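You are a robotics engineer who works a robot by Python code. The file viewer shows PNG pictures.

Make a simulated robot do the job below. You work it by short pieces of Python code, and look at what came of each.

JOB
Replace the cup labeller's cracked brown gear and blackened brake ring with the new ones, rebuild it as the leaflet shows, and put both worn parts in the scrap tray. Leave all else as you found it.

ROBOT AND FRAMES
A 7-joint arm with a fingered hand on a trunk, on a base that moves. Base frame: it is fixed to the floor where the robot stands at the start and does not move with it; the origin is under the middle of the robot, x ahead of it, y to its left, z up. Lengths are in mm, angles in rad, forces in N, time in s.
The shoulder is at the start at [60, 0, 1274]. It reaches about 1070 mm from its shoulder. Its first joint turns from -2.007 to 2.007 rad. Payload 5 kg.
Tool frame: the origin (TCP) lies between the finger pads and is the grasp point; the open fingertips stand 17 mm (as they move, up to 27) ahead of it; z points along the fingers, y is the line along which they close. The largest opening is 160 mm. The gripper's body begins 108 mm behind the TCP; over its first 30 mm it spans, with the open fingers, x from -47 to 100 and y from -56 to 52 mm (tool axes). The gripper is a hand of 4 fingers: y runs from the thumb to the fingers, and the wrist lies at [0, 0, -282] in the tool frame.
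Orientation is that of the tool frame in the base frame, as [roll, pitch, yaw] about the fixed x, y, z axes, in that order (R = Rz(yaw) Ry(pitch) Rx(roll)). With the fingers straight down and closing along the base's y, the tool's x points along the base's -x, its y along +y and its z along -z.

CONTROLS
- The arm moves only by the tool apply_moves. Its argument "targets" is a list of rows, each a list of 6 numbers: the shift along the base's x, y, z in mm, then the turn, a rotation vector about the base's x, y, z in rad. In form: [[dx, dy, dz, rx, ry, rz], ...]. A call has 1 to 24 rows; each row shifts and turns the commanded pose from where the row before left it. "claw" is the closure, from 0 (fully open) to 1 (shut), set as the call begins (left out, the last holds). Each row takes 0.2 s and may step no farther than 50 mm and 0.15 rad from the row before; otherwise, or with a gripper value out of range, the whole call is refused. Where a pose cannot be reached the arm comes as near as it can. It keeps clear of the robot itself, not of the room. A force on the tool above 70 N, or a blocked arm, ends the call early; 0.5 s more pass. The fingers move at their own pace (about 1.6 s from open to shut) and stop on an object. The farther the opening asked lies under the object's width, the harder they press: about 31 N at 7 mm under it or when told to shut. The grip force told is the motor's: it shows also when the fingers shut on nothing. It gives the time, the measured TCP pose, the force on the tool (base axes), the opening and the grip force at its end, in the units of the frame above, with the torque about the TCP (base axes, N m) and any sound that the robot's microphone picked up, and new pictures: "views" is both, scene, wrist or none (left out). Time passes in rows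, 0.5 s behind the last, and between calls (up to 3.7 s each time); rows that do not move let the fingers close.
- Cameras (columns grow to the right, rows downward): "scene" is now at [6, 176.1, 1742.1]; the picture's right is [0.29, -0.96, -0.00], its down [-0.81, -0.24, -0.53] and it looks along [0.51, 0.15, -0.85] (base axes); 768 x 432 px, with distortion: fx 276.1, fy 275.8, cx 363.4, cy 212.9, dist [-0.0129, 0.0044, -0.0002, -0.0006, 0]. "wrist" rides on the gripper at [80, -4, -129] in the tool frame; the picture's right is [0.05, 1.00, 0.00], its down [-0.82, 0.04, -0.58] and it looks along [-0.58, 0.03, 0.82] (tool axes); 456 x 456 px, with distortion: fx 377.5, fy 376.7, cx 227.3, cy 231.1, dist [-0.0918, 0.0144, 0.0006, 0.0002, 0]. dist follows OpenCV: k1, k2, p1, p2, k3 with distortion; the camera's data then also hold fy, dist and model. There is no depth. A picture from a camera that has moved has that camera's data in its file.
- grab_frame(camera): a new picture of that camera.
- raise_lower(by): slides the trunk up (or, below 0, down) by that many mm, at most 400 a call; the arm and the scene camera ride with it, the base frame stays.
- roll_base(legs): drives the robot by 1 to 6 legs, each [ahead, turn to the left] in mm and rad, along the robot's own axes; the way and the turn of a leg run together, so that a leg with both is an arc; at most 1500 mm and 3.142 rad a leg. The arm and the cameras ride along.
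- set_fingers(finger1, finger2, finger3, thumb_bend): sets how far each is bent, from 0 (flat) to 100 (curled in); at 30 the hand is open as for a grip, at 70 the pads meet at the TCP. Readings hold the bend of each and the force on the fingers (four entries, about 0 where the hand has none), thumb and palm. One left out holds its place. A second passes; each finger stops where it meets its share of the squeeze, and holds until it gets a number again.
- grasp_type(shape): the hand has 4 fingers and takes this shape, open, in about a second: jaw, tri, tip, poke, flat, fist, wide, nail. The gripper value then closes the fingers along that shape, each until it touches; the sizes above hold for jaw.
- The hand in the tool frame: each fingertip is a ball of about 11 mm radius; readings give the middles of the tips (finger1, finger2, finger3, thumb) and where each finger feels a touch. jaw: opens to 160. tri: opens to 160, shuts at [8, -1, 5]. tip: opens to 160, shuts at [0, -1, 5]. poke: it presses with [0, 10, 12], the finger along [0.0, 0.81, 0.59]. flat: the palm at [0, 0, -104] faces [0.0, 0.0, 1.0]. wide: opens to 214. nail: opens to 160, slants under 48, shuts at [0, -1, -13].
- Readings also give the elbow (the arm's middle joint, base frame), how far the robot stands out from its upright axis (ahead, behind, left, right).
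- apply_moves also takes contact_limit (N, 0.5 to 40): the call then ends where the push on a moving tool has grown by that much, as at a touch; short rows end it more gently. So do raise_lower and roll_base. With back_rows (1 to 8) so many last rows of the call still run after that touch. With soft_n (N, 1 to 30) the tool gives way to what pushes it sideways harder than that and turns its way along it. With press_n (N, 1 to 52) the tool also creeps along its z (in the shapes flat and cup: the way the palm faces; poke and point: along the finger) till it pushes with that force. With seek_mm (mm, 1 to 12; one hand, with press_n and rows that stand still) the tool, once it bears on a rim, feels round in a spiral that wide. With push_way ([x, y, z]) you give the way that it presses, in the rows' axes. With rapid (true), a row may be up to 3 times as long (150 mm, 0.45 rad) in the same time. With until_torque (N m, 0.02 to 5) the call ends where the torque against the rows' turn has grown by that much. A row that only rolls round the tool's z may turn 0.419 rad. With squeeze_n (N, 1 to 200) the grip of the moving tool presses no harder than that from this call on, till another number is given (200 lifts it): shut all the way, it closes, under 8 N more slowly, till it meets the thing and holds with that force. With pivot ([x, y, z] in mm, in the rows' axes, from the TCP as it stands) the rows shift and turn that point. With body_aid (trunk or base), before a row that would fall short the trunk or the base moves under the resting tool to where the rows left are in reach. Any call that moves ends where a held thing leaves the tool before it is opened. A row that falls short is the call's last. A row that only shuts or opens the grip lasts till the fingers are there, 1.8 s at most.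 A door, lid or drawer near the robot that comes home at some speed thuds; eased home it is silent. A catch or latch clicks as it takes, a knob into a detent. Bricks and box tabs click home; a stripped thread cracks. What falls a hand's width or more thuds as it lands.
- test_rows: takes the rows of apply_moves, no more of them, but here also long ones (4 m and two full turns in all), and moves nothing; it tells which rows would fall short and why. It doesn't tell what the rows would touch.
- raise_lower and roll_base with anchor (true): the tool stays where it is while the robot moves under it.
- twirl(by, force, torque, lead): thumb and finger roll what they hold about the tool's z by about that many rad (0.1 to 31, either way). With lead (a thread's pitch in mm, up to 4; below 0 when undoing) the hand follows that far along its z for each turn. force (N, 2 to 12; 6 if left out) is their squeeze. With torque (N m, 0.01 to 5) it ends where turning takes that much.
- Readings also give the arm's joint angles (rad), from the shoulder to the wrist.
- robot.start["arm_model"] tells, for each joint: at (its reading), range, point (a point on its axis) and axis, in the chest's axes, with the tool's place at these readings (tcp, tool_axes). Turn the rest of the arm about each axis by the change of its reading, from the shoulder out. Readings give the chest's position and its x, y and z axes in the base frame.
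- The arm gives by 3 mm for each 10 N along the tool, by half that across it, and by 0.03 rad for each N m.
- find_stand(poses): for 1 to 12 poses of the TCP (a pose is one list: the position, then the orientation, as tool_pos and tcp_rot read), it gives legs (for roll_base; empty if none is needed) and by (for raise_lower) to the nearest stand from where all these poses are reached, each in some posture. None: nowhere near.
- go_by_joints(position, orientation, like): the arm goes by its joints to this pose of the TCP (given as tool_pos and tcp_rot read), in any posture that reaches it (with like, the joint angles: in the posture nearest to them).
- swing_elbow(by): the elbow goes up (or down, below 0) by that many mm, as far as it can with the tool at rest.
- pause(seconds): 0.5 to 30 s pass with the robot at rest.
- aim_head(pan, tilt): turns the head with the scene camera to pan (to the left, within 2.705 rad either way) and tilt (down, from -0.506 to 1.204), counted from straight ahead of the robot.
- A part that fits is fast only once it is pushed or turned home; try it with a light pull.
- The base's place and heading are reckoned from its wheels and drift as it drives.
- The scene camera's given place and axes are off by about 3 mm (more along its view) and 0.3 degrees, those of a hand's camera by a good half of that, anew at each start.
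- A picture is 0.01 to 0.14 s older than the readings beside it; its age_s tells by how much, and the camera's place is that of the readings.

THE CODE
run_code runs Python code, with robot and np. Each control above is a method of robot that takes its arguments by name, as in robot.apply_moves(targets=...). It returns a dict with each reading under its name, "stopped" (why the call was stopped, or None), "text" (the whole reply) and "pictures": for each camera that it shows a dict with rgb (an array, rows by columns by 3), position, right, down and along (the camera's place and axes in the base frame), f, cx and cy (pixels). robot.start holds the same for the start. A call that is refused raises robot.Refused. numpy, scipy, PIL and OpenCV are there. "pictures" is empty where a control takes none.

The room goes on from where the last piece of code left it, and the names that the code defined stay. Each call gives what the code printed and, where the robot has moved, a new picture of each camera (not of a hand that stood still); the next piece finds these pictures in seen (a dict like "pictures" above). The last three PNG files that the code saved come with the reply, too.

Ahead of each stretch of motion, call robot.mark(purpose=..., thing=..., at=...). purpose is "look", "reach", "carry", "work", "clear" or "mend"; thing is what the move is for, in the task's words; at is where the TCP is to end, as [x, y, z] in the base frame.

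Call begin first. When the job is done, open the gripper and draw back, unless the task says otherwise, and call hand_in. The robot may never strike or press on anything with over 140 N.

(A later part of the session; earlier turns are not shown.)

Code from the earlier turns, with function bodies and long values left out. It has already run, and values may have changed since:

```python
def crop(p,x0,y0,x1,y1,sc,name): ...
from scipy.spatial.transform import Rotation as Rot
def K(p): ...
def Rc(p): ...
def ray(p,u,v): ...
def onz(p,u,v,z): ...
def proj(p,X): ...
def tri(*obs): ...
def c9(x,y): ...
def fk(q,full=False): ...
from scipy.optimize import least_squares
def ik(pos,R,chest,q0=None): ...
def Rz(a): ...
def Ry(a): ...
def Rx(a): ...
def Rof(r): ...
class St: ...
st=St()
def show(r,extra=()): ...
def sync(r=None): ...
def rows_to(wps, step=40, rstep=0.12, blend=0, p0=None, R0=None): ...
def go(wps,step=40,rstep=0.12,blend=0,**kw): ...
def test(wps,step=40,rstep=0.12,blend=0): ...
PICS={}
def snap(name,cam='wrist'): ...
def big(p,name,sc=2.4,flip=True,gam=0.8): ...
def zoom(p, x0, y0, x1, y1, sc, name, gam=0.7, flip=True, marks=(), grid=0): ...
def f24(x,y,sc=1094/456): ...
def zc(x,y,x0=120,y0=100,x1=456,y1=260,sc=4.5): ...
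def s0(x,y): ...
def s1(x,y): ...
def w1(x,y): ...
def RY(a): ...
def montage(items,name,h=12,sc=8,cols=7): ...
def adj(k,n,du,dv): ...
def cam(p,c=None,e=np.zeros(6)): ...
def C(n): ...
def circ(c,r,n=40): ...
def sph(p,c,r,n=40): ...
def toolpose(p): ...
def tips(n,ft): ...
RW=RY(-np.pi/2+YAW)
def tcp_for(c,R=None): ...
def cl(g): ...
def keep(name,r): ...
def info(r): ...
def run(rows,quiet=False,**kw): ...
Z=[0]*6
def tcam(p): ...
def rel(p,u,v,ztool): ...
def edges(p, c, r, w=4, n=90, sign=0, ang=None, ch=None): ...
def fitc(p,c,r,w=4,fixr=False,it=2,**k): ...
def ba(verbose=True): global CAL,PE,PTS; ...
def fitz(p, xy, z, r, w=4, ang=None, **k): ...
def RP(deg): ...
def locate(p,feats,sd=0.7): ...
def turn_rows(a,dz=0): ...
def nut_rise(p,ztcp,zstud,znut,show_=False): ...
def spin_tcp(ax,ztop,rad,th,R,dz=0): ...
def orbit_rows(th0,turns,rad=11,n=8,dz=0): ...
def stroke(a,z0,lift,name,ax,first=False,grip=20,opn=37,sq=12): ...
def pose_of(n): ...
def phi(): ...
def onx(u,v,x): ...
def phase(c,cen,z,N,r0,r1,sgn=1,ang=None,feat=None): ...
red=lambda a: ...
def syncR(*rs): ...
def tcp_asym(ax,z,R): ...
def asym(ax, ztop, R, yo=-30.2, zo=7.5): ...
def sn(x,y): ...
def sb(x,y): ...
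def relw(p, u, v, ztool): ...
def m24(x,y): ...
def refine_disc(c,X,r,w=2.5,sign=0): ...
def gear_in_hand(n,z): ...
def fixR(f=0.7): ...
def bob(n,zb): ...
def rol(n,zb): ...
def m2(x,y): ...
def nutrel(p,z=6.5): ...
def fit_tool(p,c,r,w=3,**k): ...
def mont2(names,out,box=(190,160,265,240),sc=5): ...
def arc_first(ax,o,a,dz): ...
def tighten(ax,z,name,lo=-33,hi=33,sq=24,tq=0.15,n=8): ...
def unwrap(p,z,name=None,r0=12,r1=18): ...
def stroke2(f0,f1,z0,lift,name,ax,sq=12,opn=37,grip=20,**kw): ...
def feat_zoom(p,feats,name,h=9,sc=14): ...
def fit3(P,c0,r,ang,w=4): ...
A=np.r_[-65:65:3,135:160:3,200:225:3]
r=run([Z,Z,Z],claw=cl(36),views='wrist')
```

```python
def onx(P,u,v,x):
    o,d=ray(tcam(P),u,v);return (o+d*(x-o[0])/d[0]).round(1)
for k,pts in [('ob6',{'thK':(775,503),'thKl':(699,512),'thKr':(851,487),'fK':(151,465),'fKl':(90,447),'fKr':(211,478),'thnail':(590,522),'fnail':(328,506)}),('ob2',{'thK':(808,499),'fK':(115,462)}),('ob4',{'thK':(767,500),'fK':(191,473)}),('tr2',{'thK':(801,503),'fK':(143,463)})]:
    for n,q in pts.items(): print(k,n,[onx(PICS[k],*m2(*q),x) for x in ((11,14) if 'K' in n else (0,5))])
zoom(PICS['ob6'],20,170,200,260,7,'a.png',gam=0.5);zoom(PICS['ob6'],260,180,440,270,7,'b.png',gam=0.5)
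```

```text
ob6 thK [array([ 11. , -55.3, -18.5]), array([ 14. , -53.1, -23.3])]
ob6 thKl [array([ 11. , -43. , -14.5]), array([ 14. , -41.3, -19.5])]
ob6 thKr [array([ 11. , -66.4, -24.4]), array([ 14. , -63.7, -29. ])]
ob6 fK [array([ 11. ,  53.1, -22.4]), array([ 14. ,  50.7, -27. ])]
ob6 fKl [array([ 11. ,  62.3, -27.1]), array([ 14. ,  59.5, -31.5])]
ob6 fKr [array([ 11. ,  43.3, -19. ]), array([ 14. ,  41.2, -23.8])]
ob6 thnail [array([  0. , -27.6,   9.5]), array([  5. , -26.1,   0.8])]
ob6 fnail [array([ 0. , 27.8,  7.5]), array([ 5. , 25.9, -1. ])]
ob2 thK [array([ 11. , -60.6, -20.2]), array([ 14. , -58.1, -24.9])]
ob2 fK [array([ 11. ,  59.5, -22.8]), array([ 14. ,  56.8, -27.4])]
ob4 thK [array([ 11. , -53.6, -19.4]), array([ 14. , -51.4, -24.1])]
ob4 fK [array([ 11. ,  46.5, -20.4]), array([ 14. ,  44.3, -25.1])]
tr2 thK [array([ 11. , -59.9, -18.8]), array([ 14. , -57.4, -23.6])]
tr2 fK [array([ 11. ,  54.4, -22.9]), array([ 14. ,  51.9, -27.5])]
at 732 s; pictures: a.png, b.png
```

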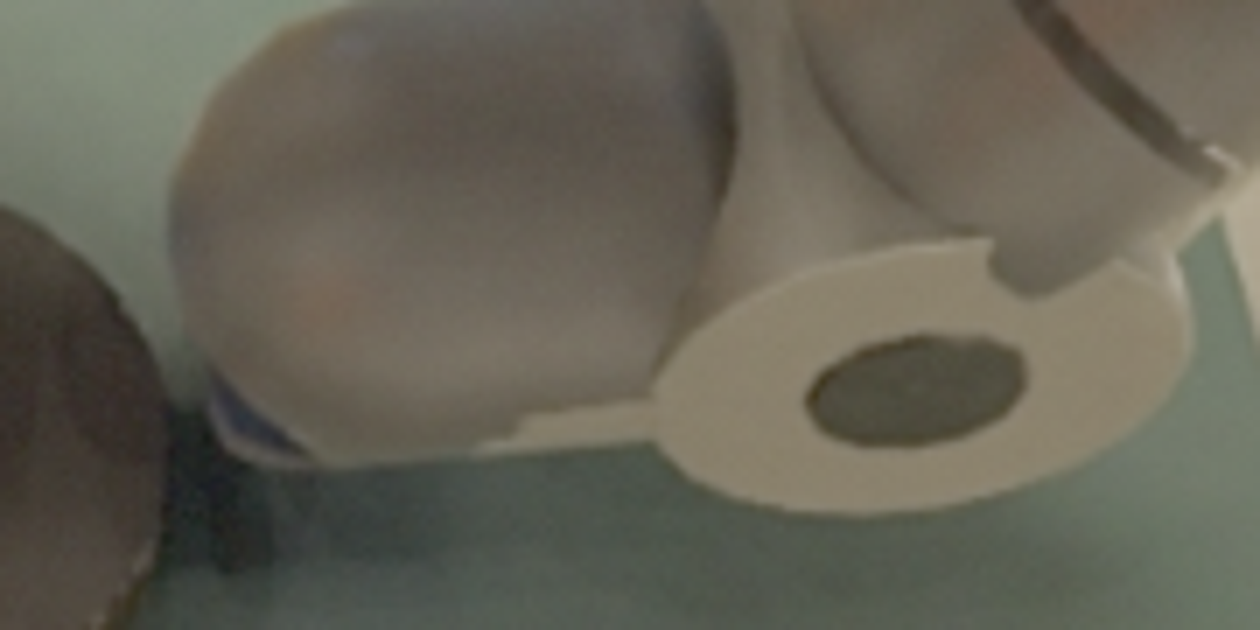

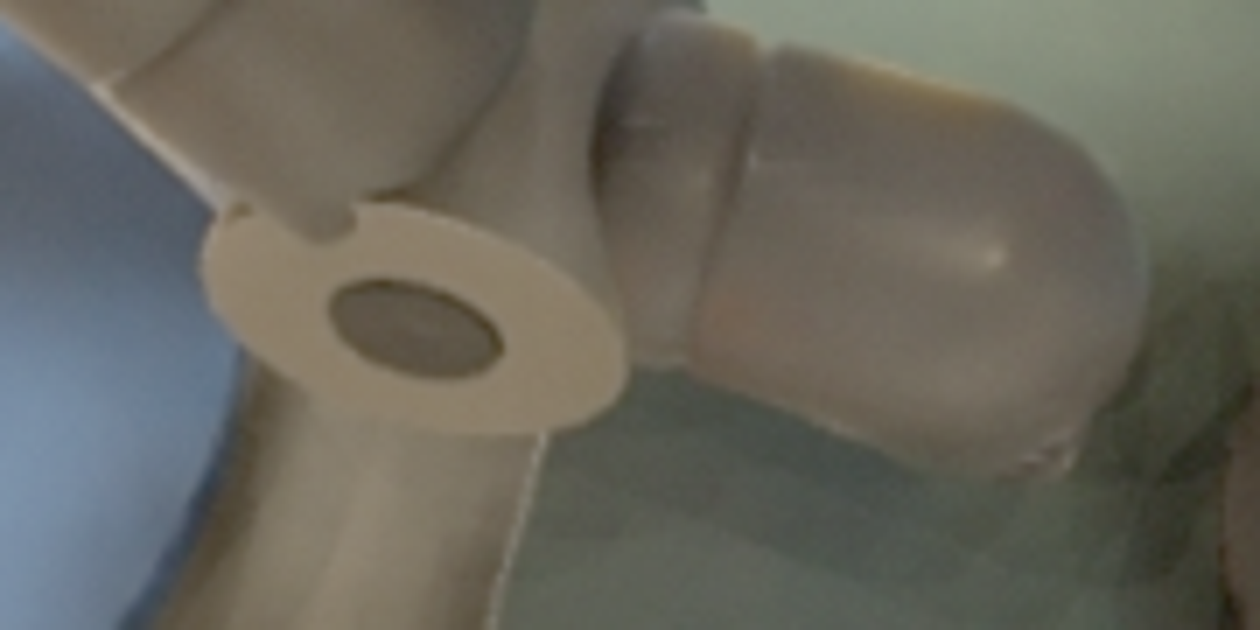

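```python
st.p=np.array([681.8,154.2,807.9]);fixR(0.9)
o=fit3(PICS['ob6'],(0,-2.3,7.6),19,A,w=3.5);print(o)
RN=RW@Rx(-0.005);rv=Rot.from_matrix(RN@st.R.T).as_rotvec()
rows=[[0.3,0,-4,*map(float,rv)],[0,0,-4,0,0,0],[0,0,-3,0,0,0]]+[[0,0,-1.2,0,0,0]]*7
r=run(rows,contact_limit=2.5,views='wrist');keep('ob7',r);big(PICS['ob7'],'a.png',2.0)
print(fit3(PICS['ob7'],(0,-2.8,st.m[2]-800.3),19,A,w=3.5))
```

```text
R err [0.0046, 0.002, -0.0029]
(array([ 0.37, -2.37,  7.82]), np.float64(0.1), 62)
t 732.9 pos [682.5, 153.8, 799.5] rot [3.133, 0.001, 1.629] F [0.1, 0.1, 0.9] M [0.0, 0.0, 0.05] gap 36.6 gf 0.0 stop stopped in row 4: the force on the tool changed by as much as was asked; the commanded pose now lies on the row's line, as far along as the tool got
   q [-0.251, 0.513, 0.152, 2.26, -0.319, 0.433, 0.41] ff [0.0, 0.0, 0.0, 0.0, 0.7, 0.0]
   | touch: [-, -, -, [0.8, -22.0, -2.5]]
   | joints allow a turn about the tool's z of: [4.189, -4.014]
   | stopped in row 4: the force on the tool changed by as much as was asked; the commanded pose now lies on the row's line, as far along as the tool got
   tips [[30.3, 125.4, -15.5], [-0.4, 28.9, -11.2], [-29.6, 123.6, -14.1], [-0.4, -31.3, -13.0]] cmd [682.1 154.2 799.1]
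   campose [682.3 153.5 798.8]
(array([ 0.57, -3.08, -1.11]), np.float64(0.19), 56)
at 733 s; pictures: scene, wrist, a.png
```

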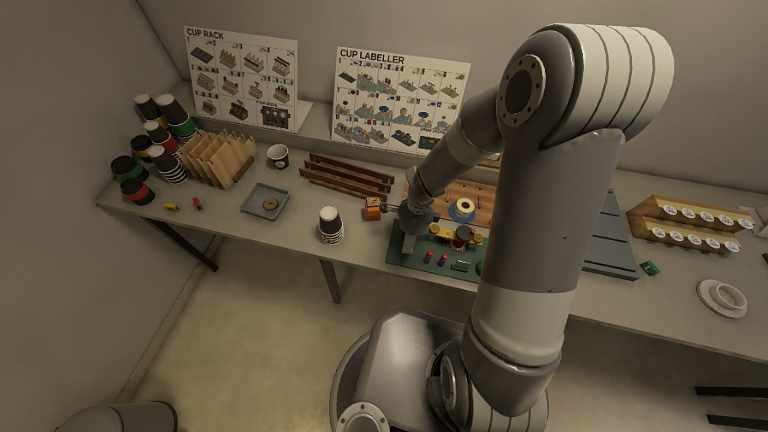

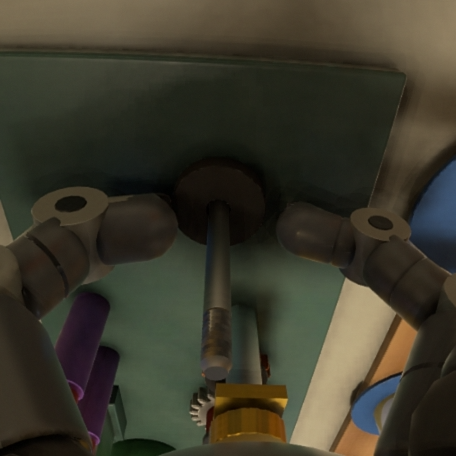

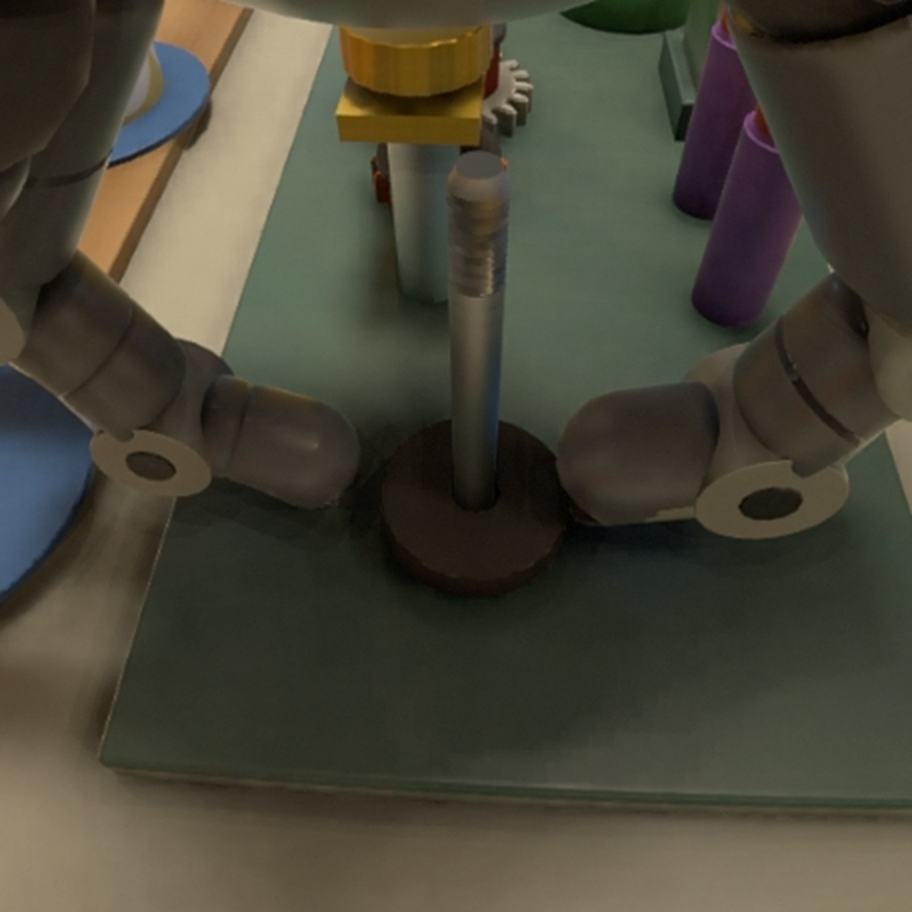

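```python
r=run([[-1.5,0.4,0.8,0,0,0],Z],claw=cl(44),quiet=True)
rows=[[0,0,-2.5,0,0,0]]+[[0,0,-1.2,0,0,0]]*6+[[0,0,-1.0,0,0,0]]
p0=st.p.copy()
r=run(rows,contact_limit=2.5,back_rows=1,views='wrist');keep('ob8',r);big(PICS['ob8'],'a.png',2.0)
print(fit3(PICS['ob8'],(0,-1.5,st.m[2]-800.3),19,A,w=3.5))
```

```text
t 735.9 pos [679.9, 155.3, 791.9] rot [3.133, 0.001, 1.629] F [-0.4, -1.1, 1.1] M [0.01, -0.01, -0.01] gap 42.7 gf 0.0 stop stopped in row 8: the force on the tool changed by as much as was asked; the commanded pose now lies on the row's line, as far along as the tool got
   q [-0.262, 0.532, 0.141, 2.26, -0.319, 0.41, 0.426] ff [0.0, 0.3, 0.0, 0.0, 0.6, 0.0]
   | touch: [-, -, -, [0.2, -34.8, -1.8]]
   | joints allow a turn about the tool's z of: [4.189, -4.014]
   | stopped in row 8: the force on the tool changed by as much as was asked; the commanded pose now lies on the row's line, as far along as the tool got
   tips [[30.3, 125.4, -15.5], [0.6, 33.3, -10.8], [-29.6, 123.6, -14.1], [-0.4, -34.5, -14.0]] cmd [680.6 154.6 791.9]
   campose [680.5 154.7 792. ]
(array([-0.51, -1.61, -8.75]), np.float64(0.09), 60)
at 736 s; pictures: scene, wrist, a.png
```

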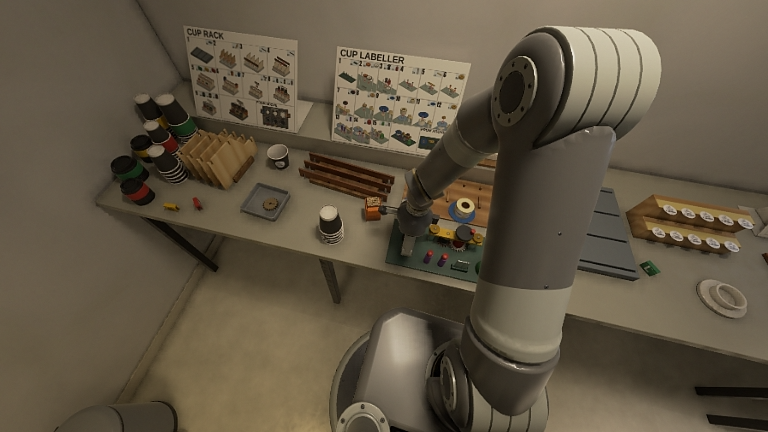

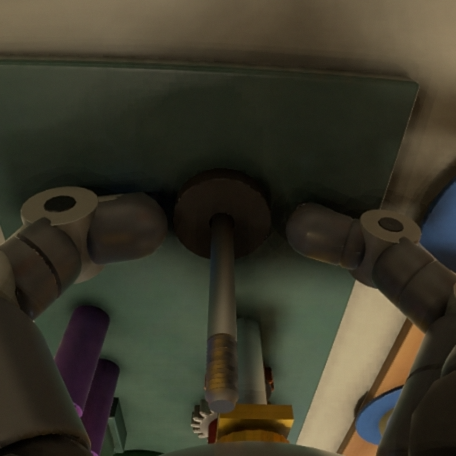

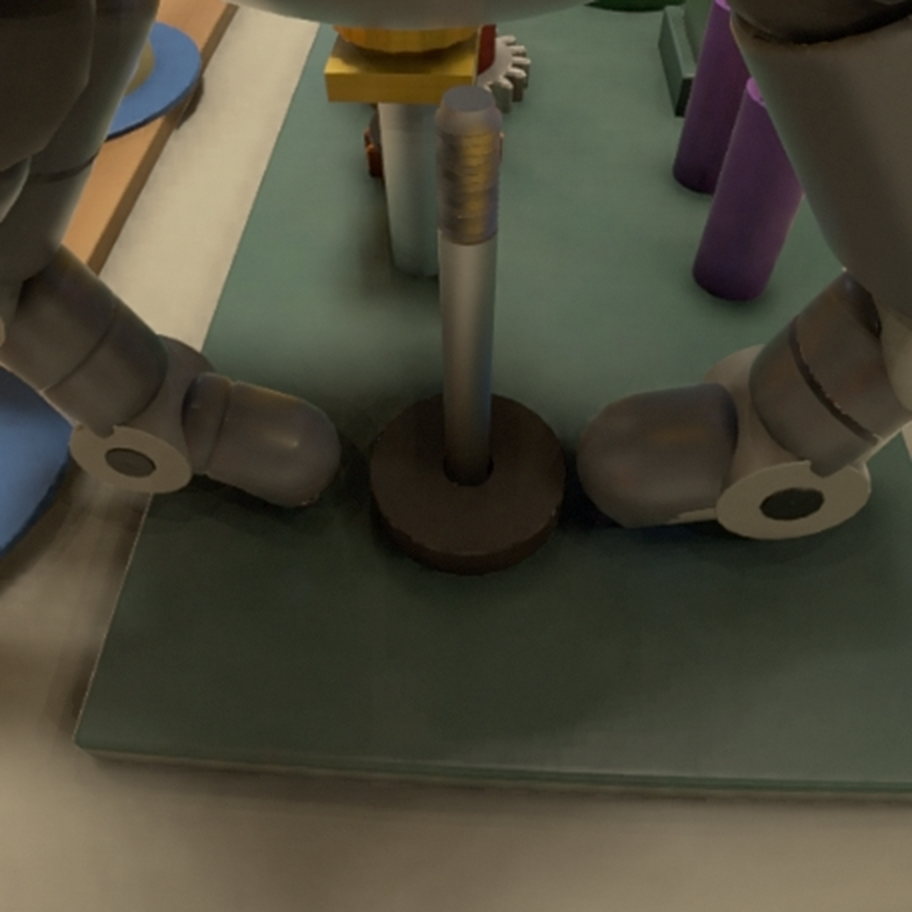

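```python
robot.mark(purpose='carry',thing='blackened brake ring',at=[676,688,800])
r=run([Z,[0,0,3,0,0,0],[0,0,7,0,0,0],[0,0,9,0,0,0],[0,0,6,0,0,0]],claw=cl(16),squeeze_n=8,views='wrist');keep('ob9',r);big(PICS['ob9'],'a.png',2.0)
print(fit3(PICS['ob9'],(0,-1.5,-8),19,A,w=3.5))
```

```text
t 737.3 pos [680.6, 154.9, 802.8] rot [3.133, 0.001, 1.629] F [0.3, 0.0, 0.3] M [-0.02, 0.0, 0.0] gap 22.9 gf 8.3 stop stopped in row 5: the held thing left the tool; the commanded pose is now the measured one
   q [-0.255, 0.504, 0.152, 2.264, -0.316, 0.436, 0.41] ff [0.0, 0.1, 0.1, 0.0, 0.0, 0.1]
   | joints allow a turn about the tool's z of: [4.189, -4.014]
   | stopped in row 5: the held thing left the tool; the commanded pose is now the measured one
   tips [[30.3, 107.5, -2.2], [0.7, 17.8, -15.3], [-30.3, 106.5, 0.5], [0.0, -22.8, -15.9]] cmd [680.6 154.6 801.8]
   campose [680.  155.  800.9]
(array([  2.08,  -1.27, -10.88]), np.float64(0.19), 32)
at 737 s; pictures: scene, wrist, a.png
```

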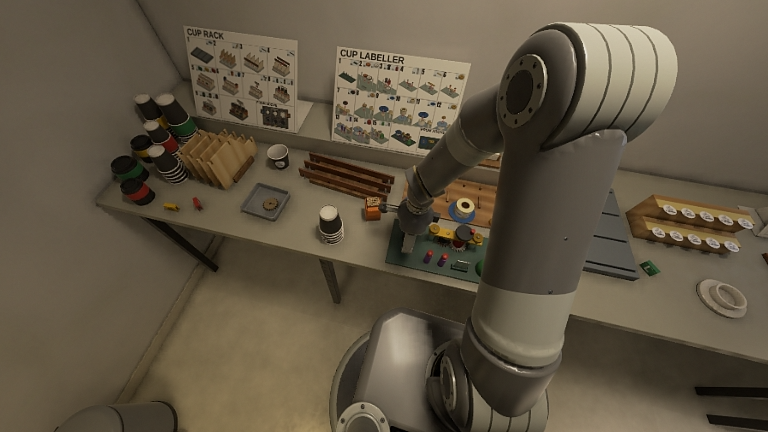

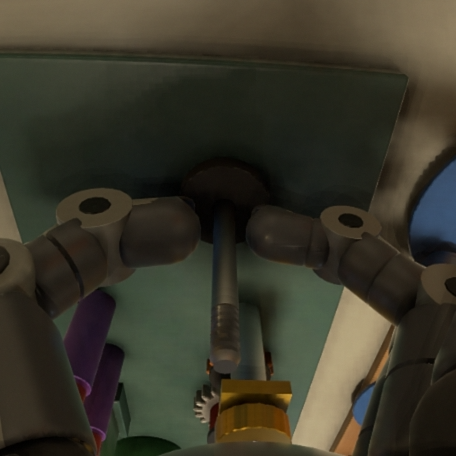

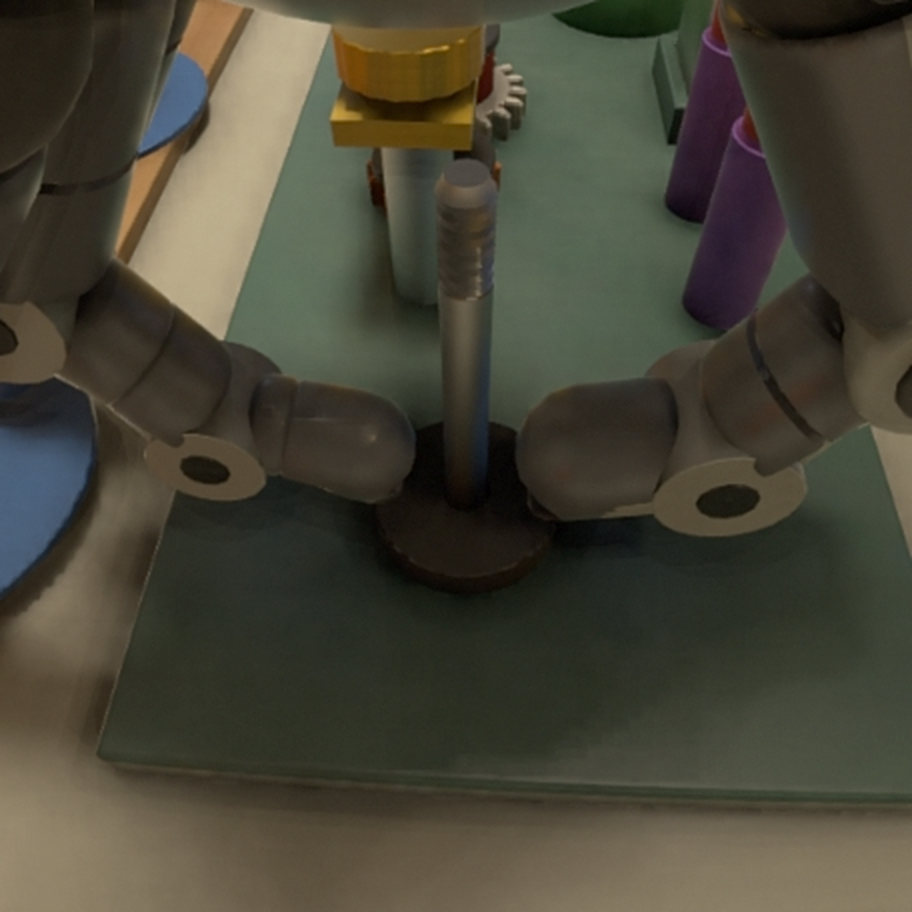

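```python
robot.mark(purpose='mend',thing='blackened brake ring',at=[680.6,154.3,792])
st.p=np.array([680.3,154.9,801.8])
r=run([Z,Z],claw=cl(43),quiet=True);show(r)
rows=[[0.4,-0.5,-3,0,0,0],[0,0,-3,0,0,0]]+[[0,0,-1.2,0,0,0]]*5
r=run(rows,contact_limit=3,views='wrist');keep('ob10',r);big(PICS['ob10'],'a.png',2.0)
print(fit3(PICS['ob10'],(0,-1.5,st.m[2]-800.3),19,A,w=3.5))
```

```text
t 738.8 pos [680.5, 154.9, 802.8] rot [3.133, 0.001, 1.629] F [-0.1, 0.4, 0.4] M [0.01, -0.03, 0.04] gap 42.6 gf 0.0 stop None
   q [-0.255, 0.504, 0.152, 2.265, -0.316, 0.436, 0.41] ff [0.0, 0.0, 0.1, 0.0, 0.0, 0.1]
   | mean force: [-0.25, -0.12, 0.11]
   | joints allow a turn about the tool's z of: [4.189, -4.014]
t 740.4 pos [679.7, 153.8, 790.1] rot [3.133, 0.001, 1.629] F [-0.9, -0.4, 1.2] M [-0.01, 0.05, -0.02] gap 43.1 gf 0.2 stop None
   q [-0.264, 0.532, 0.14, 2.26, -0.318, 0.407, 0.424] ff [0.0, 0.5, 0.1, 0.1, 1.4, 0.0]
   | touch: [-, [-0.1, 26.5, -0.1], -, [-0.2, -35.1, -1.6]]
   | joints allow a turn about the tool's z of: [4.189, -4.014]
   tips [[29.2, 118.9, -9.8], [-0.1, 32.6, -11.2], [-29.3, 123.6, -14.3], [0.1, -34.9, -14.3]] cmd [680.7 154.4 789.8]
   campose [679.4 154.1 791.7]
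(array([-0.82, -1.26, -8.99]), np.float64(0.11), 60)
at 740 s; pictures: scene, wrist, a.png
```

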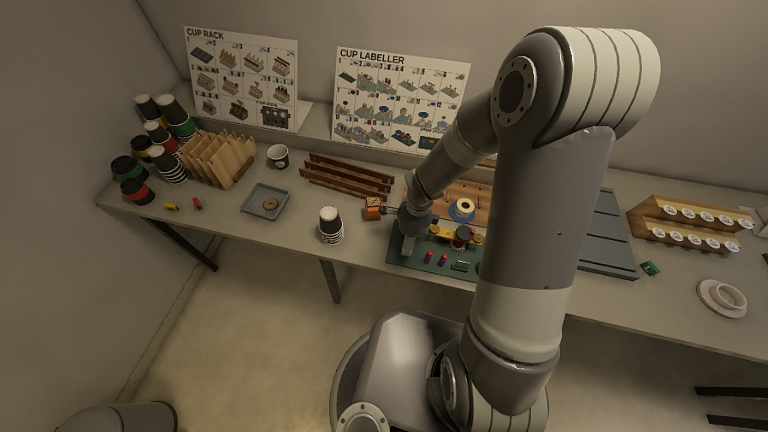

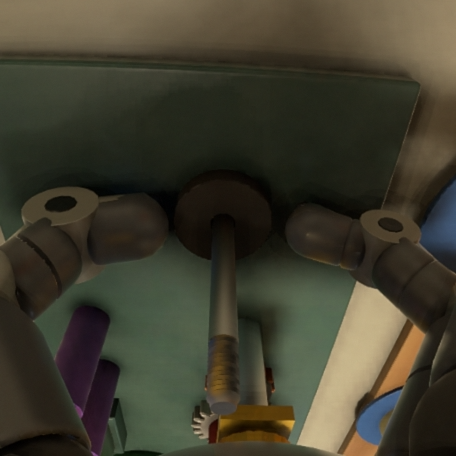

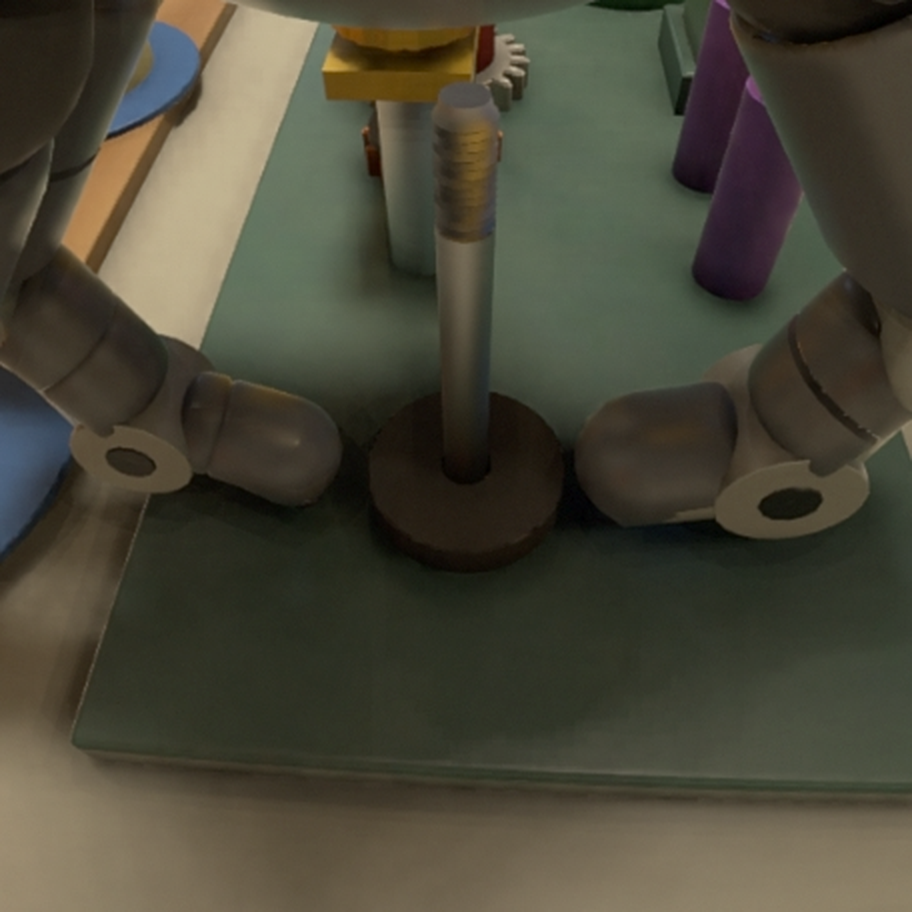

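```python
r=run([Z],claw=1,squeeze_n=5,views='wrist');keep('ob11',r)
robot.mark(purpose='carry',thing='blackened brake ring',at=[676,688,800])
r=run([[0,-0.4,2,0,0,0],[0,0,2,0,0,0],[0,0,2.5,0,0,0],[0,0,4,0,0,0],[0,0,6,0,0,0],[0,0,5,0,0,0]],squeeze_n=6,views='wrist');keep('ob12',r);big(PICS['ob11'],'a.png',2.0);big(PICS['ob12'],'b.png',2.0)
print(fit3(PICS['ob11'],(0,-1.5,-8),19,A,w=3.5),fit3(PICS['ob12'],(0,-1.5,-5),19,A,w=4.5))
```

```text
t 741.1 pos [679.5, 153.9, 790.4] rot [3.135, 0.001, 1.629] F [0.1, -0.5, 2.3] M [0.03, 0.06, -0.02] gap 34.4 gf 5.0 stop None
   q [-0.264, 0.532, 0.141, 2.262, -0.318, 0.408, 0.424] ff [0.0, 2.0, 0.1, 0.1, 2.5, 0.1]
   | mean force: [-1.1, -0.29, 1.91]
   | touch: [-, [-2.1, 18.0, -8.8], -, [0.6, -23.2, -7.0]]
   | joints allow a turn about the tool's z of: [4.189, -4.014]
   tips [[29.2, 118.9, -9.8], [0.7, 26.8, -12.2], [-29.3, 123.6, -14.3], [-0.1, -29.9, -13.6]] cmd [680.7 154.4 789.8]
   campose [679.1 154.1 792. ]
t 742.8 pos [679.7, 153.2, 812.1] rot [3.133, 0.001, 1.629] F [0.0, -0.1, -0.3] M [0.0, 0.0, 0.03] gap 27.8 gf 6.4 stop None
   q [-0.246, 0.478, 0.159, 2.267, -0.314, 0.461, 0.393] ff [0.1, 4.7, 0.1, 0.0, 5.2, 0.0]
   | touch: [-, [-2.8, 17.5, -1.9], -, [5.0, -19.0, -2.0]]
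   | joints allow a turn about the tool's z of: [4.538, -4.014]
   tips [[30.1, 100.9, 2.7], [0.4, 24.0, -11.6], [-30.1, 95.8, 3.9], [0.0, -27.8, -14.3]] cmd [680.7 154.  811.3]
   campose [679.3 153.3 811.3]
(array([-0.27, -0.29, -9.32]), np.float64(0.09), 34) (array([-0.47, -0.66, -2.48]), np.float64(0.08), 46)
at 743 s; pictures: scene, wrist, a.png, b.png
```

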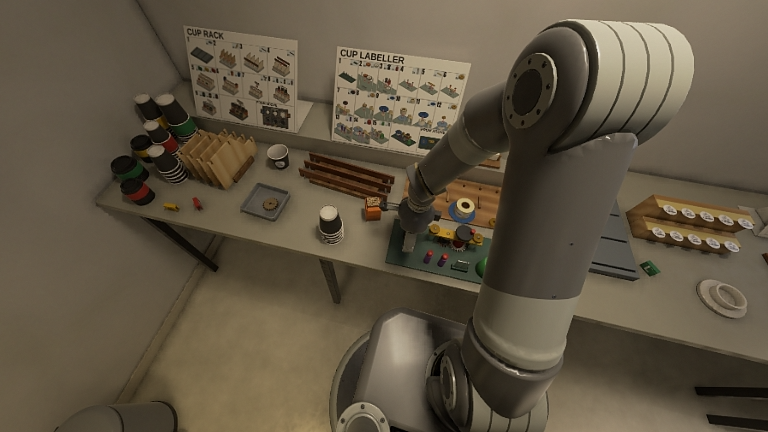

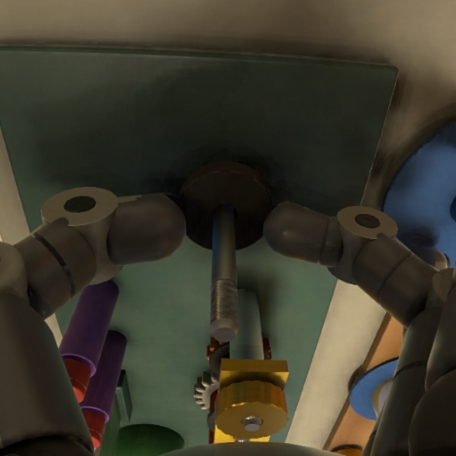

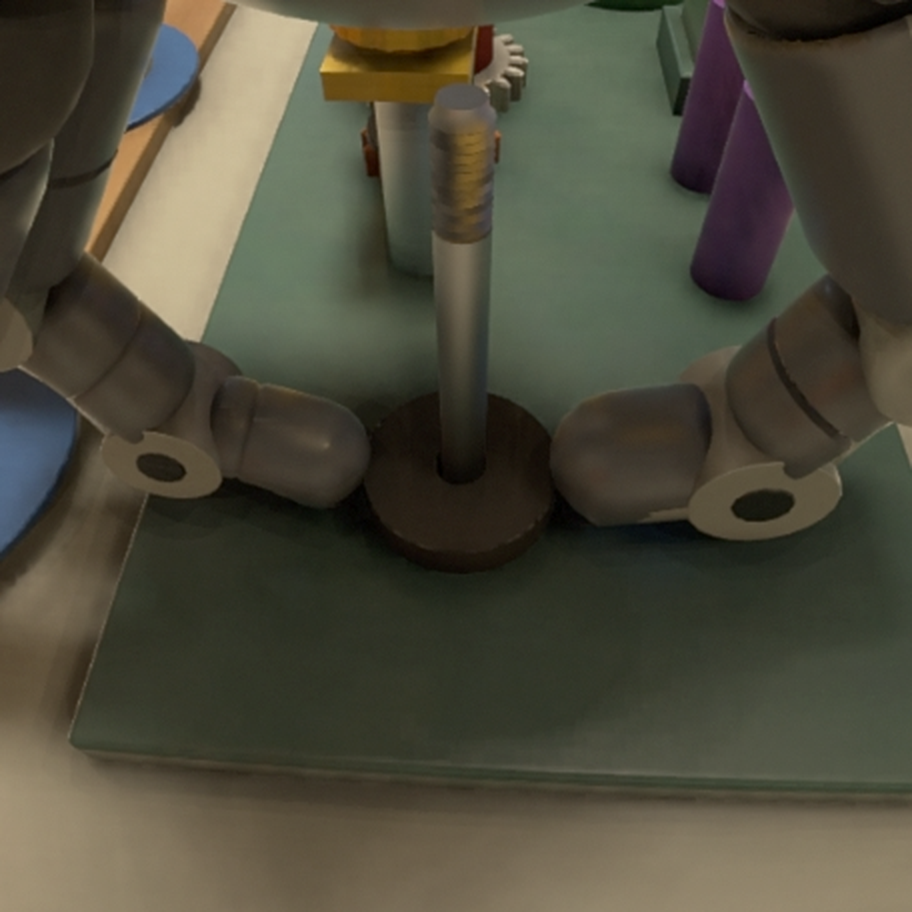

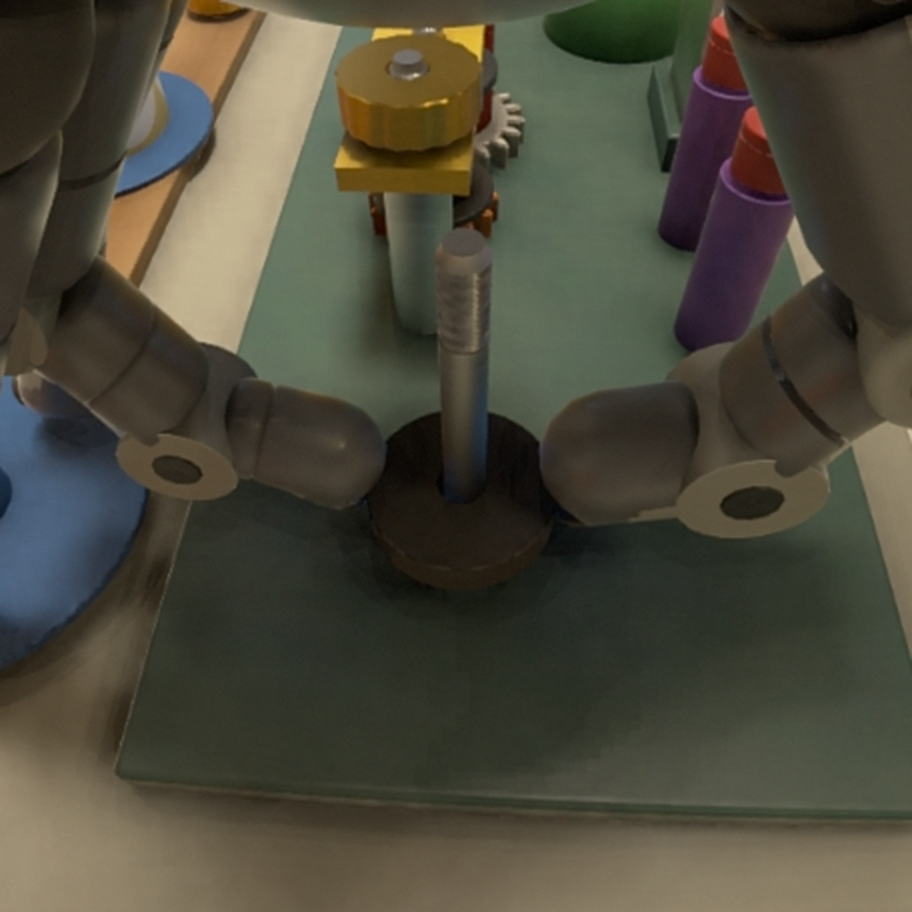

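```python
r=run([[0,0,4,0,0,0]]+[[0,0,8,0,0,0]]*4+[[0,0,4,0,0,0]],squeeze_n=7,views='wrist');keep('ob13',r);print(fit3(PICS['ob13'],(0,-1,-2.5),19,A,w=3))
F=np.array(r['force']);ok=not r['stopped'] and r['finger_gap']>23
if ok:
    d=np.clip(F[:2]*0.25,-0.8,0.8)*(np.abs(F[:2])>1.2)
    r=run([[float(d[0]),float(d[1]),4,0,0,0]]+[[0,0,8,0,0,0]]*4+[[0,0,4,0,0,0]],views='wrist');keep('ob14',r);print(fit3(PICS['ob14'],(0,-1,-2.5),19,A,w=3))
    mont2(['ob12','ob13','ob14'],'a.png',box=(150,150,290,260),sc=4)
```

```text
t 744.3 pos [680.9, 153.7, 851.0] rot [3.133, 0.001, 1.629] F [0.6, 0.0, 0.5] M [0.02, 0.02, 0.0] gap 27.3 gf 7.0 stop None
   q [-0.216, 0.38, 0.192, 2.267, -0.302, 0.574, 0.326] ff [0.0, 5.9, 0.0, 0.0, 6.1, 0.0]
   | touch: [-, [-2.7, 17.2, -2.3], -, [3.5, -19.6, -1.7]]
   | joints allow a turn about the tool's z of: [4.538, -3.84]
   tips [[29.4, 95.0, 5.0], [0.4, 24.0, -11.6], [-30.1, 94.4, 5.6], [-0.3, -27.7, -13.3]] cmd [680.7 154.  851.3]
   campose [681.1 154.3 850.8]
(array([-0.55, -0.56, -2.13]), np.float64(0.13), 38)
t 745.9 pos [679.8, 153.8, 892.0] rot [3.133, 0.001, 1.629] F [0.3, 0.9, 0.2] M [-0.03, 0.0, -0.01] gap 27.3 gf 6.8 stop None
   q [-0.194, 0.288, 0.216, 2.253, -0.293, 0.698, 0.255] ff [0.0, 5.8, 0.1, 0.0, 5.7, 0.0]
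   | touch: [-, [-2.6, 16.5, -2.2], -, [2.5, -19.7, -1.5]]
   | joints allow a turn about the tool's z of: [4.712, -3.84]
   tips [[29.4, 95.0, 5.0], [0.4, 24.0, -11.6], [-30.1, 94.4, 5.6], [0.3, -28.5, -13.5]] cmd [680.7 154.  891.3]
   campose [679.6 154.1 891.9]
(array([-0.14, -0.64, -2.44]), np.float64(0.09), 41)
at 746 s; pictures: scene, wrist, a.png
```

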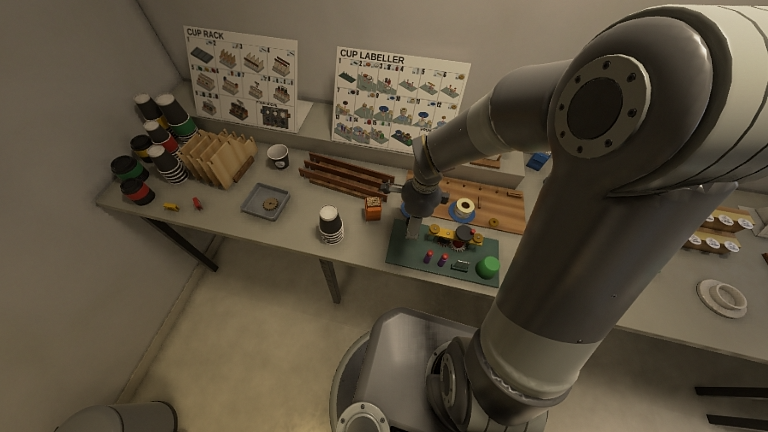

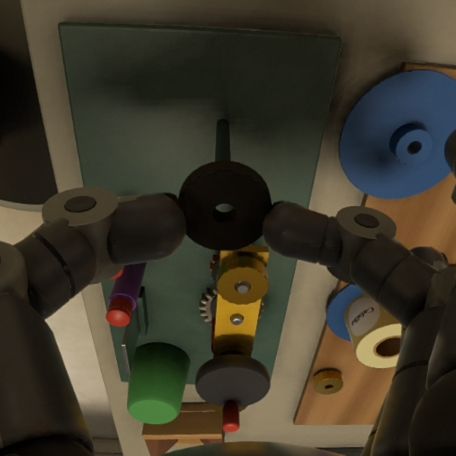

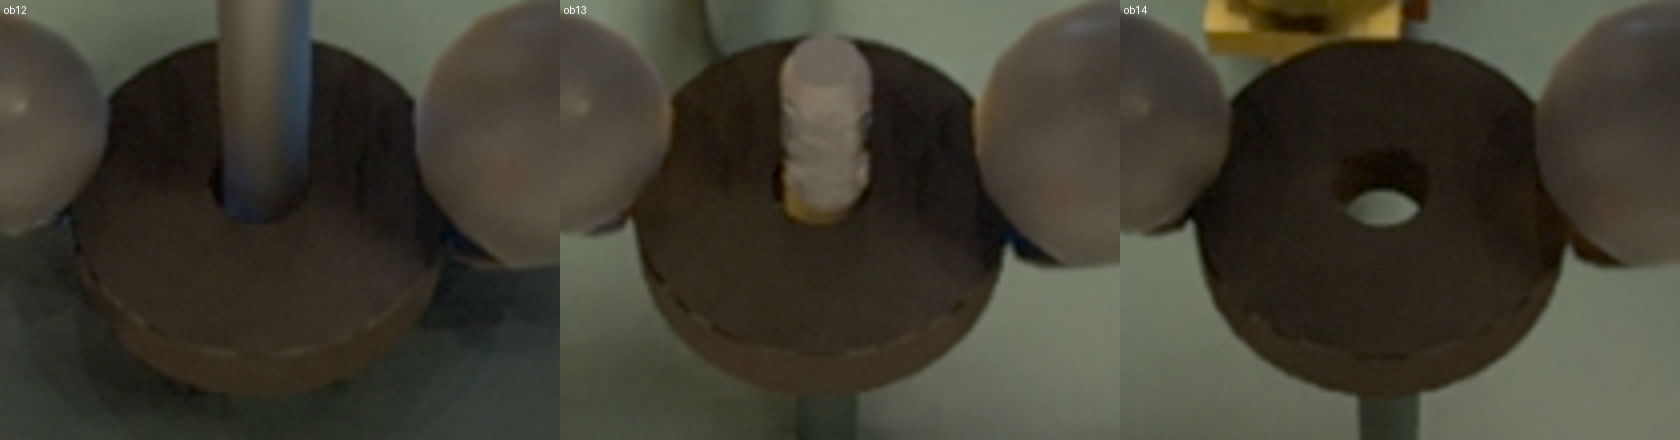

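```python
robot.mark(purpose='carry',thing='blackened brake ring',at=[676,684,799])
wps=[((700,215,915),RW),((745,400,935),RW),((700,610,900),RW),((676,684,850),RW),((676,684,822),RW)]
rows,pe,Re=rows_to(wps,26,0.1,50);t=robot.test_rows(targets=rows+[[0,0,-24,0,0,0]]) if len(rows)<24 else robot.test_rows(targets=rows_to(wps+[((676,684,798),RW)],40,0.1,50)[0]);print(len(rows),t['text'][:300])
if 'every row' in t['text']:
    rows,pe,Re=rows_to(wps,28,0.1,50);print(len(rows))
    r=run(rows,views='wrist');keep('tr4',r);big(PICS['tr4'],'a.png',2.0)
```

```text
24 every row is in reach
fingertips at the last pose, as now bent (base frame): [[769.0, 719.0, 793.0], [700.0, 685.0, 810.0], [773.0, 659.0, 793.0], [648.0, 682.0, 812.0]]
23
t 751.1 pos [676.4, 683.9, 822.3] rot [3.136, -0.003, 1.631] F [-0.8, -0.4, -0.5] M [0.01, 0.0, 0.02] gap 27.3 gf 7.0 stop None
   q [-1.033, 1.326, 0.166, 0.517, -0.625, 1.548, 0.607] ff [0.1, 5.5, 0.1, 0.1, 5.4, 0.0]
   | touch: [-, [-0.4, 16.7, -2.9], -, [2.6, -19.1, -1.4]]
   | joints allow a turn about the tool's z of: [2.443, -3.665]
   tips [[29.4, 95.0, 5.0], [0.4, 24.0, -11.6], [-30.1, 94.4, 5.6], [0.3, -28.5, -13.5]] cmd [676. 684. 822.]
   campose [675.4 682.7 821.5]
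at 751 s; pictures: scene, wrist, a.png
```

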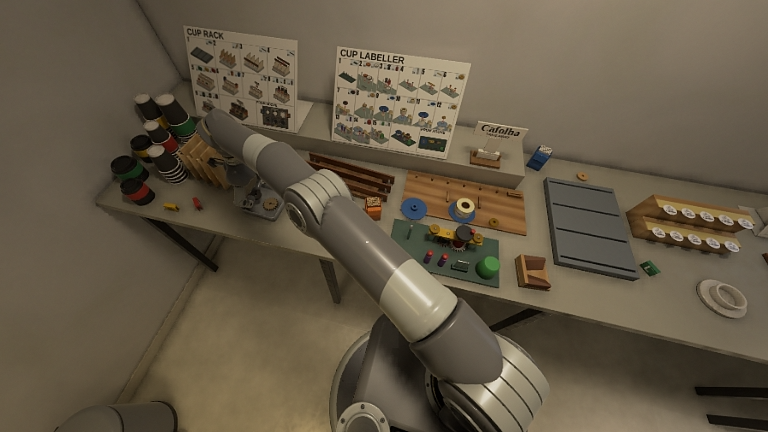

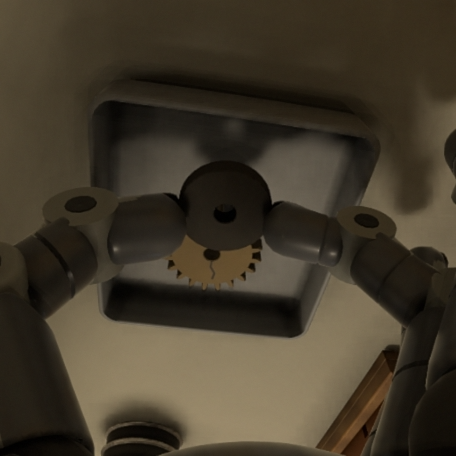

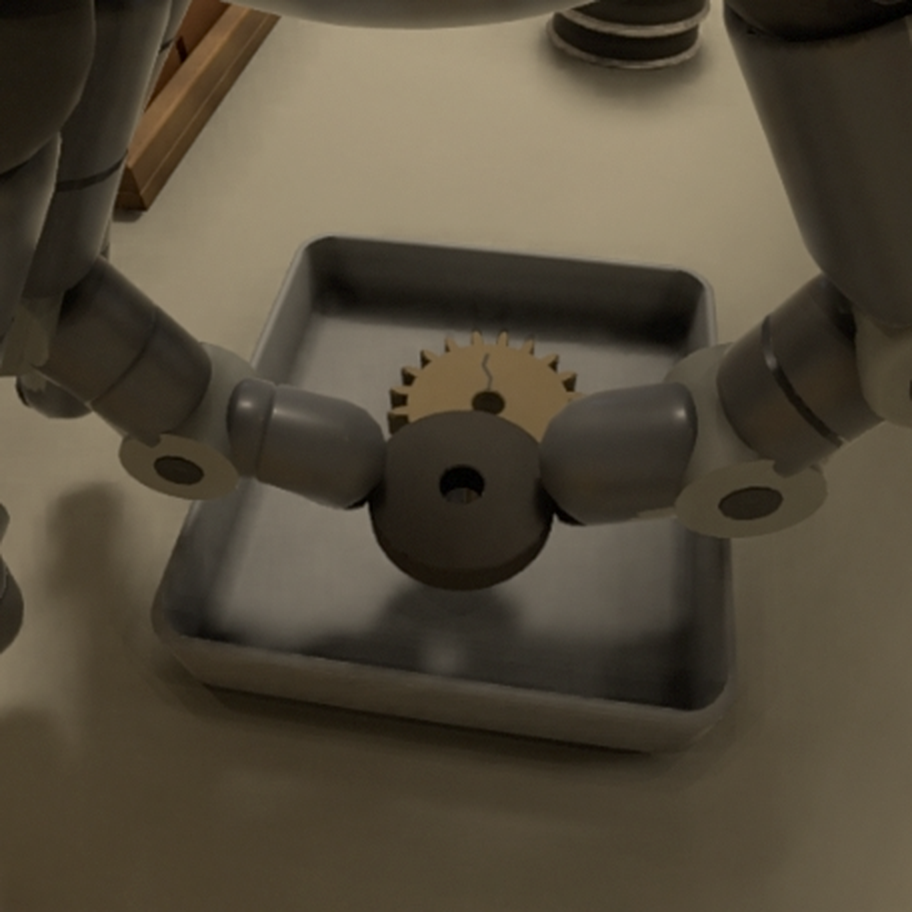

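```python
c=cam(PICS['tr4']);print('gear',onz(c,*m2(488,402),794.5))
for z in (801,807): print(z,[onz(c,*m2(*q),z).round(0) for q in [(310,238),(712,272),(730,712),(152,632)]])
print(tri([(cam(PICS['tr2']),*m2(272,290)),(c,*m2(325,237))]) if False else '')
s=robot.grab_frame(camera='scene')['pictures']['scene'];PICS['sc_t']=s
zoom(s,510,130,660,290,6,'a.png',flip=False,grid=10)
zoom(s,565,162,600,192,24,'b.png',flip=False,grid=5)
```

```text
gear [672.57 637.03 794.5 ]
801 [array([732., 583., 801.]), array([610., 586., 801.]), array([618., 716., 801.]), array([738., 711., 801.])]
807 [array([729., 591., 807.]), array([613., 593., 807.]), array([620., 718., 807.]), array([735., 714., 807.])]
at 751 s; pictures: a.png, b.png
```

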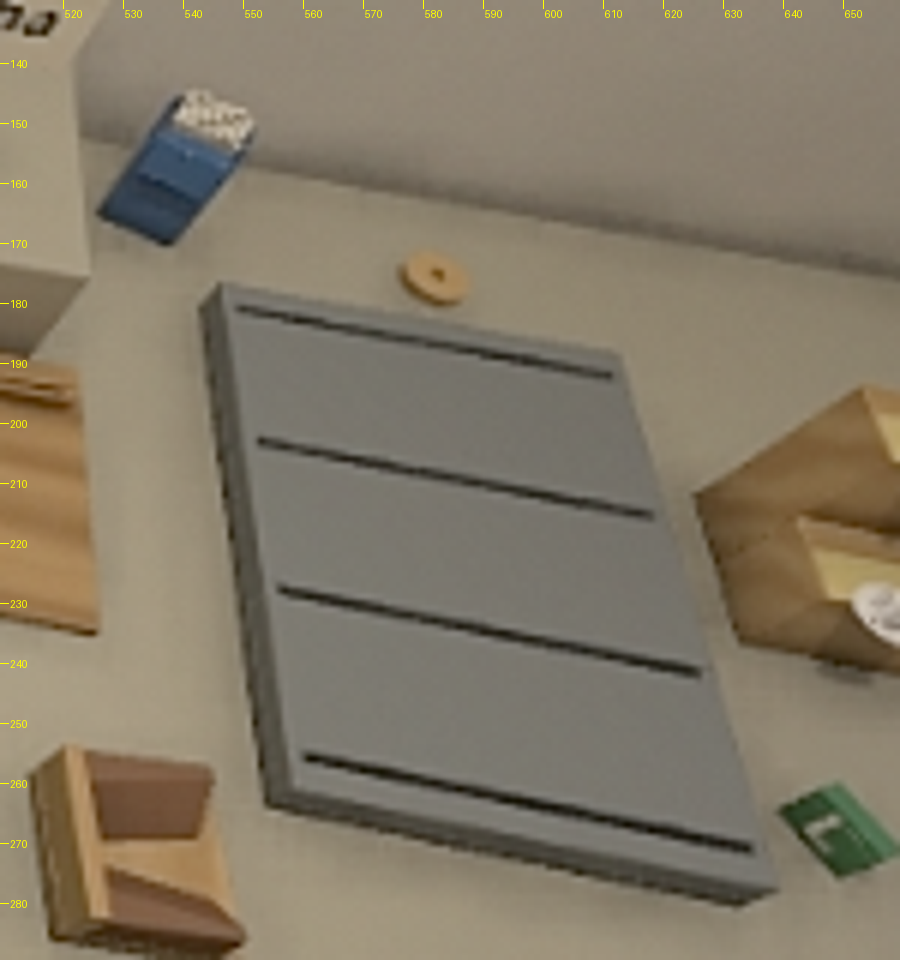

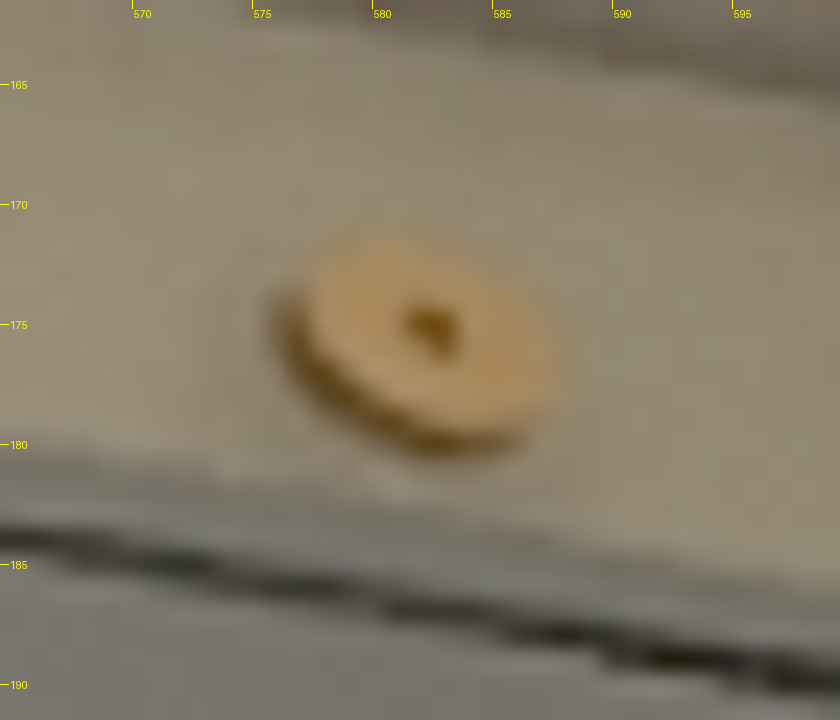

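```python
r=run([[1.5,1.5,-5,0,0,0],[0,0,-5,0,0,0],[0,0,-4,0,0,0]]+[[0,0,-2,0,0,0]]*4,contact_limit=1.8,views='wrist');keep('tr5',r)
robot.mark(purpose='clear',thing='blackened brake ring',at=[678,680,850])
r=run([[0,0,1,0,0,0],Z,[0,0,4,0,0,0],[0,-1,14,0,0,0],[0,-4,22,0,0,0]],claw=cl(38),views='wrist');keep('tr6',r);big(PICS['tr6'],'a.png',2.0)
s=PICS['sc_t']
# scene camera checked on known points
for k in ['pFR','pBR','bFR','pBL','pFL','bFL']: print(k,proj(s,PTS[k]).round(1))
zoom(s,380,160,540,300,6,'b.png',flip=False,grid=10,marks=[proj(s,PTS[k]) for k in ['pFR','pBR','bFR','pBL','pFL','bFL','studS']])
print('ring',onz(s,582.4,175.2,790.5))
```

```text
t 752.9 pos [677.7, 685.8, 800.0] rot [3.136, -0.003, 1.631] F [-0.4, 0.7, 0.1] M [0.03, 0.0, 0.0] gap 27.3 gf 7.3 stop None
   q [-1.038, 1.384, 0.162, 0.457, -0.623, 1.548, 0.6] ff [0.0, 5.5, 0.0, 0.1, 5.6, 0.1]
   | touch: [-, [-0.7, 17.0, -2.7], -, [2.8, -19.2, -2.3]]
   | joints allow a turn about the tool's z of: [2.443, -3.665]
   tips [[29.4, 95.0, 5.0], [0.4, 24.0, -11.6], [-30.1, 94.4, 5.6], [0.3, -28.5, -13.5]] cmd [677.5 685.5 800. ]
   campose [677.2 685.5 799.8]
t 754.4 pos [676.5, 680.4, 840.5] rot [3.136, -0.004, 1.631] F [1.3, -1.4, 0.5] M [0.06, 0.0, -0.04] gap 38.4 gf 0.0 stop None
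   q [-1.03, 1.286, 0.161, 0.548, -0.62, 1.557, 0.6] ff [0.0, 0.0, 0.0, 0.0, 0.0, 0.1]
   | joints allow a turn about the tool's z of: [2.443, -3.665]
   tips [[30.1, 124.4, -13.9], [0.4, 30.8, -10.9], [-30.3, 120.9, -12.5], [0.2, -32.0, -13.8]] cmd [677.5 680.5 841. ]
   campose [676.8 680.1 840.9]
pFR [499.7 285.5]
pBR [498.9 238.3]
bFR [527.2 233.4]
pBL [395.3 217.3]
pFL [386.3 260. ]
bFL [400.3 208. ]
ring [1117.64 -416.7   790.5 ]
at 754 s; pictures: scene, wrist, a.png, b.png
```

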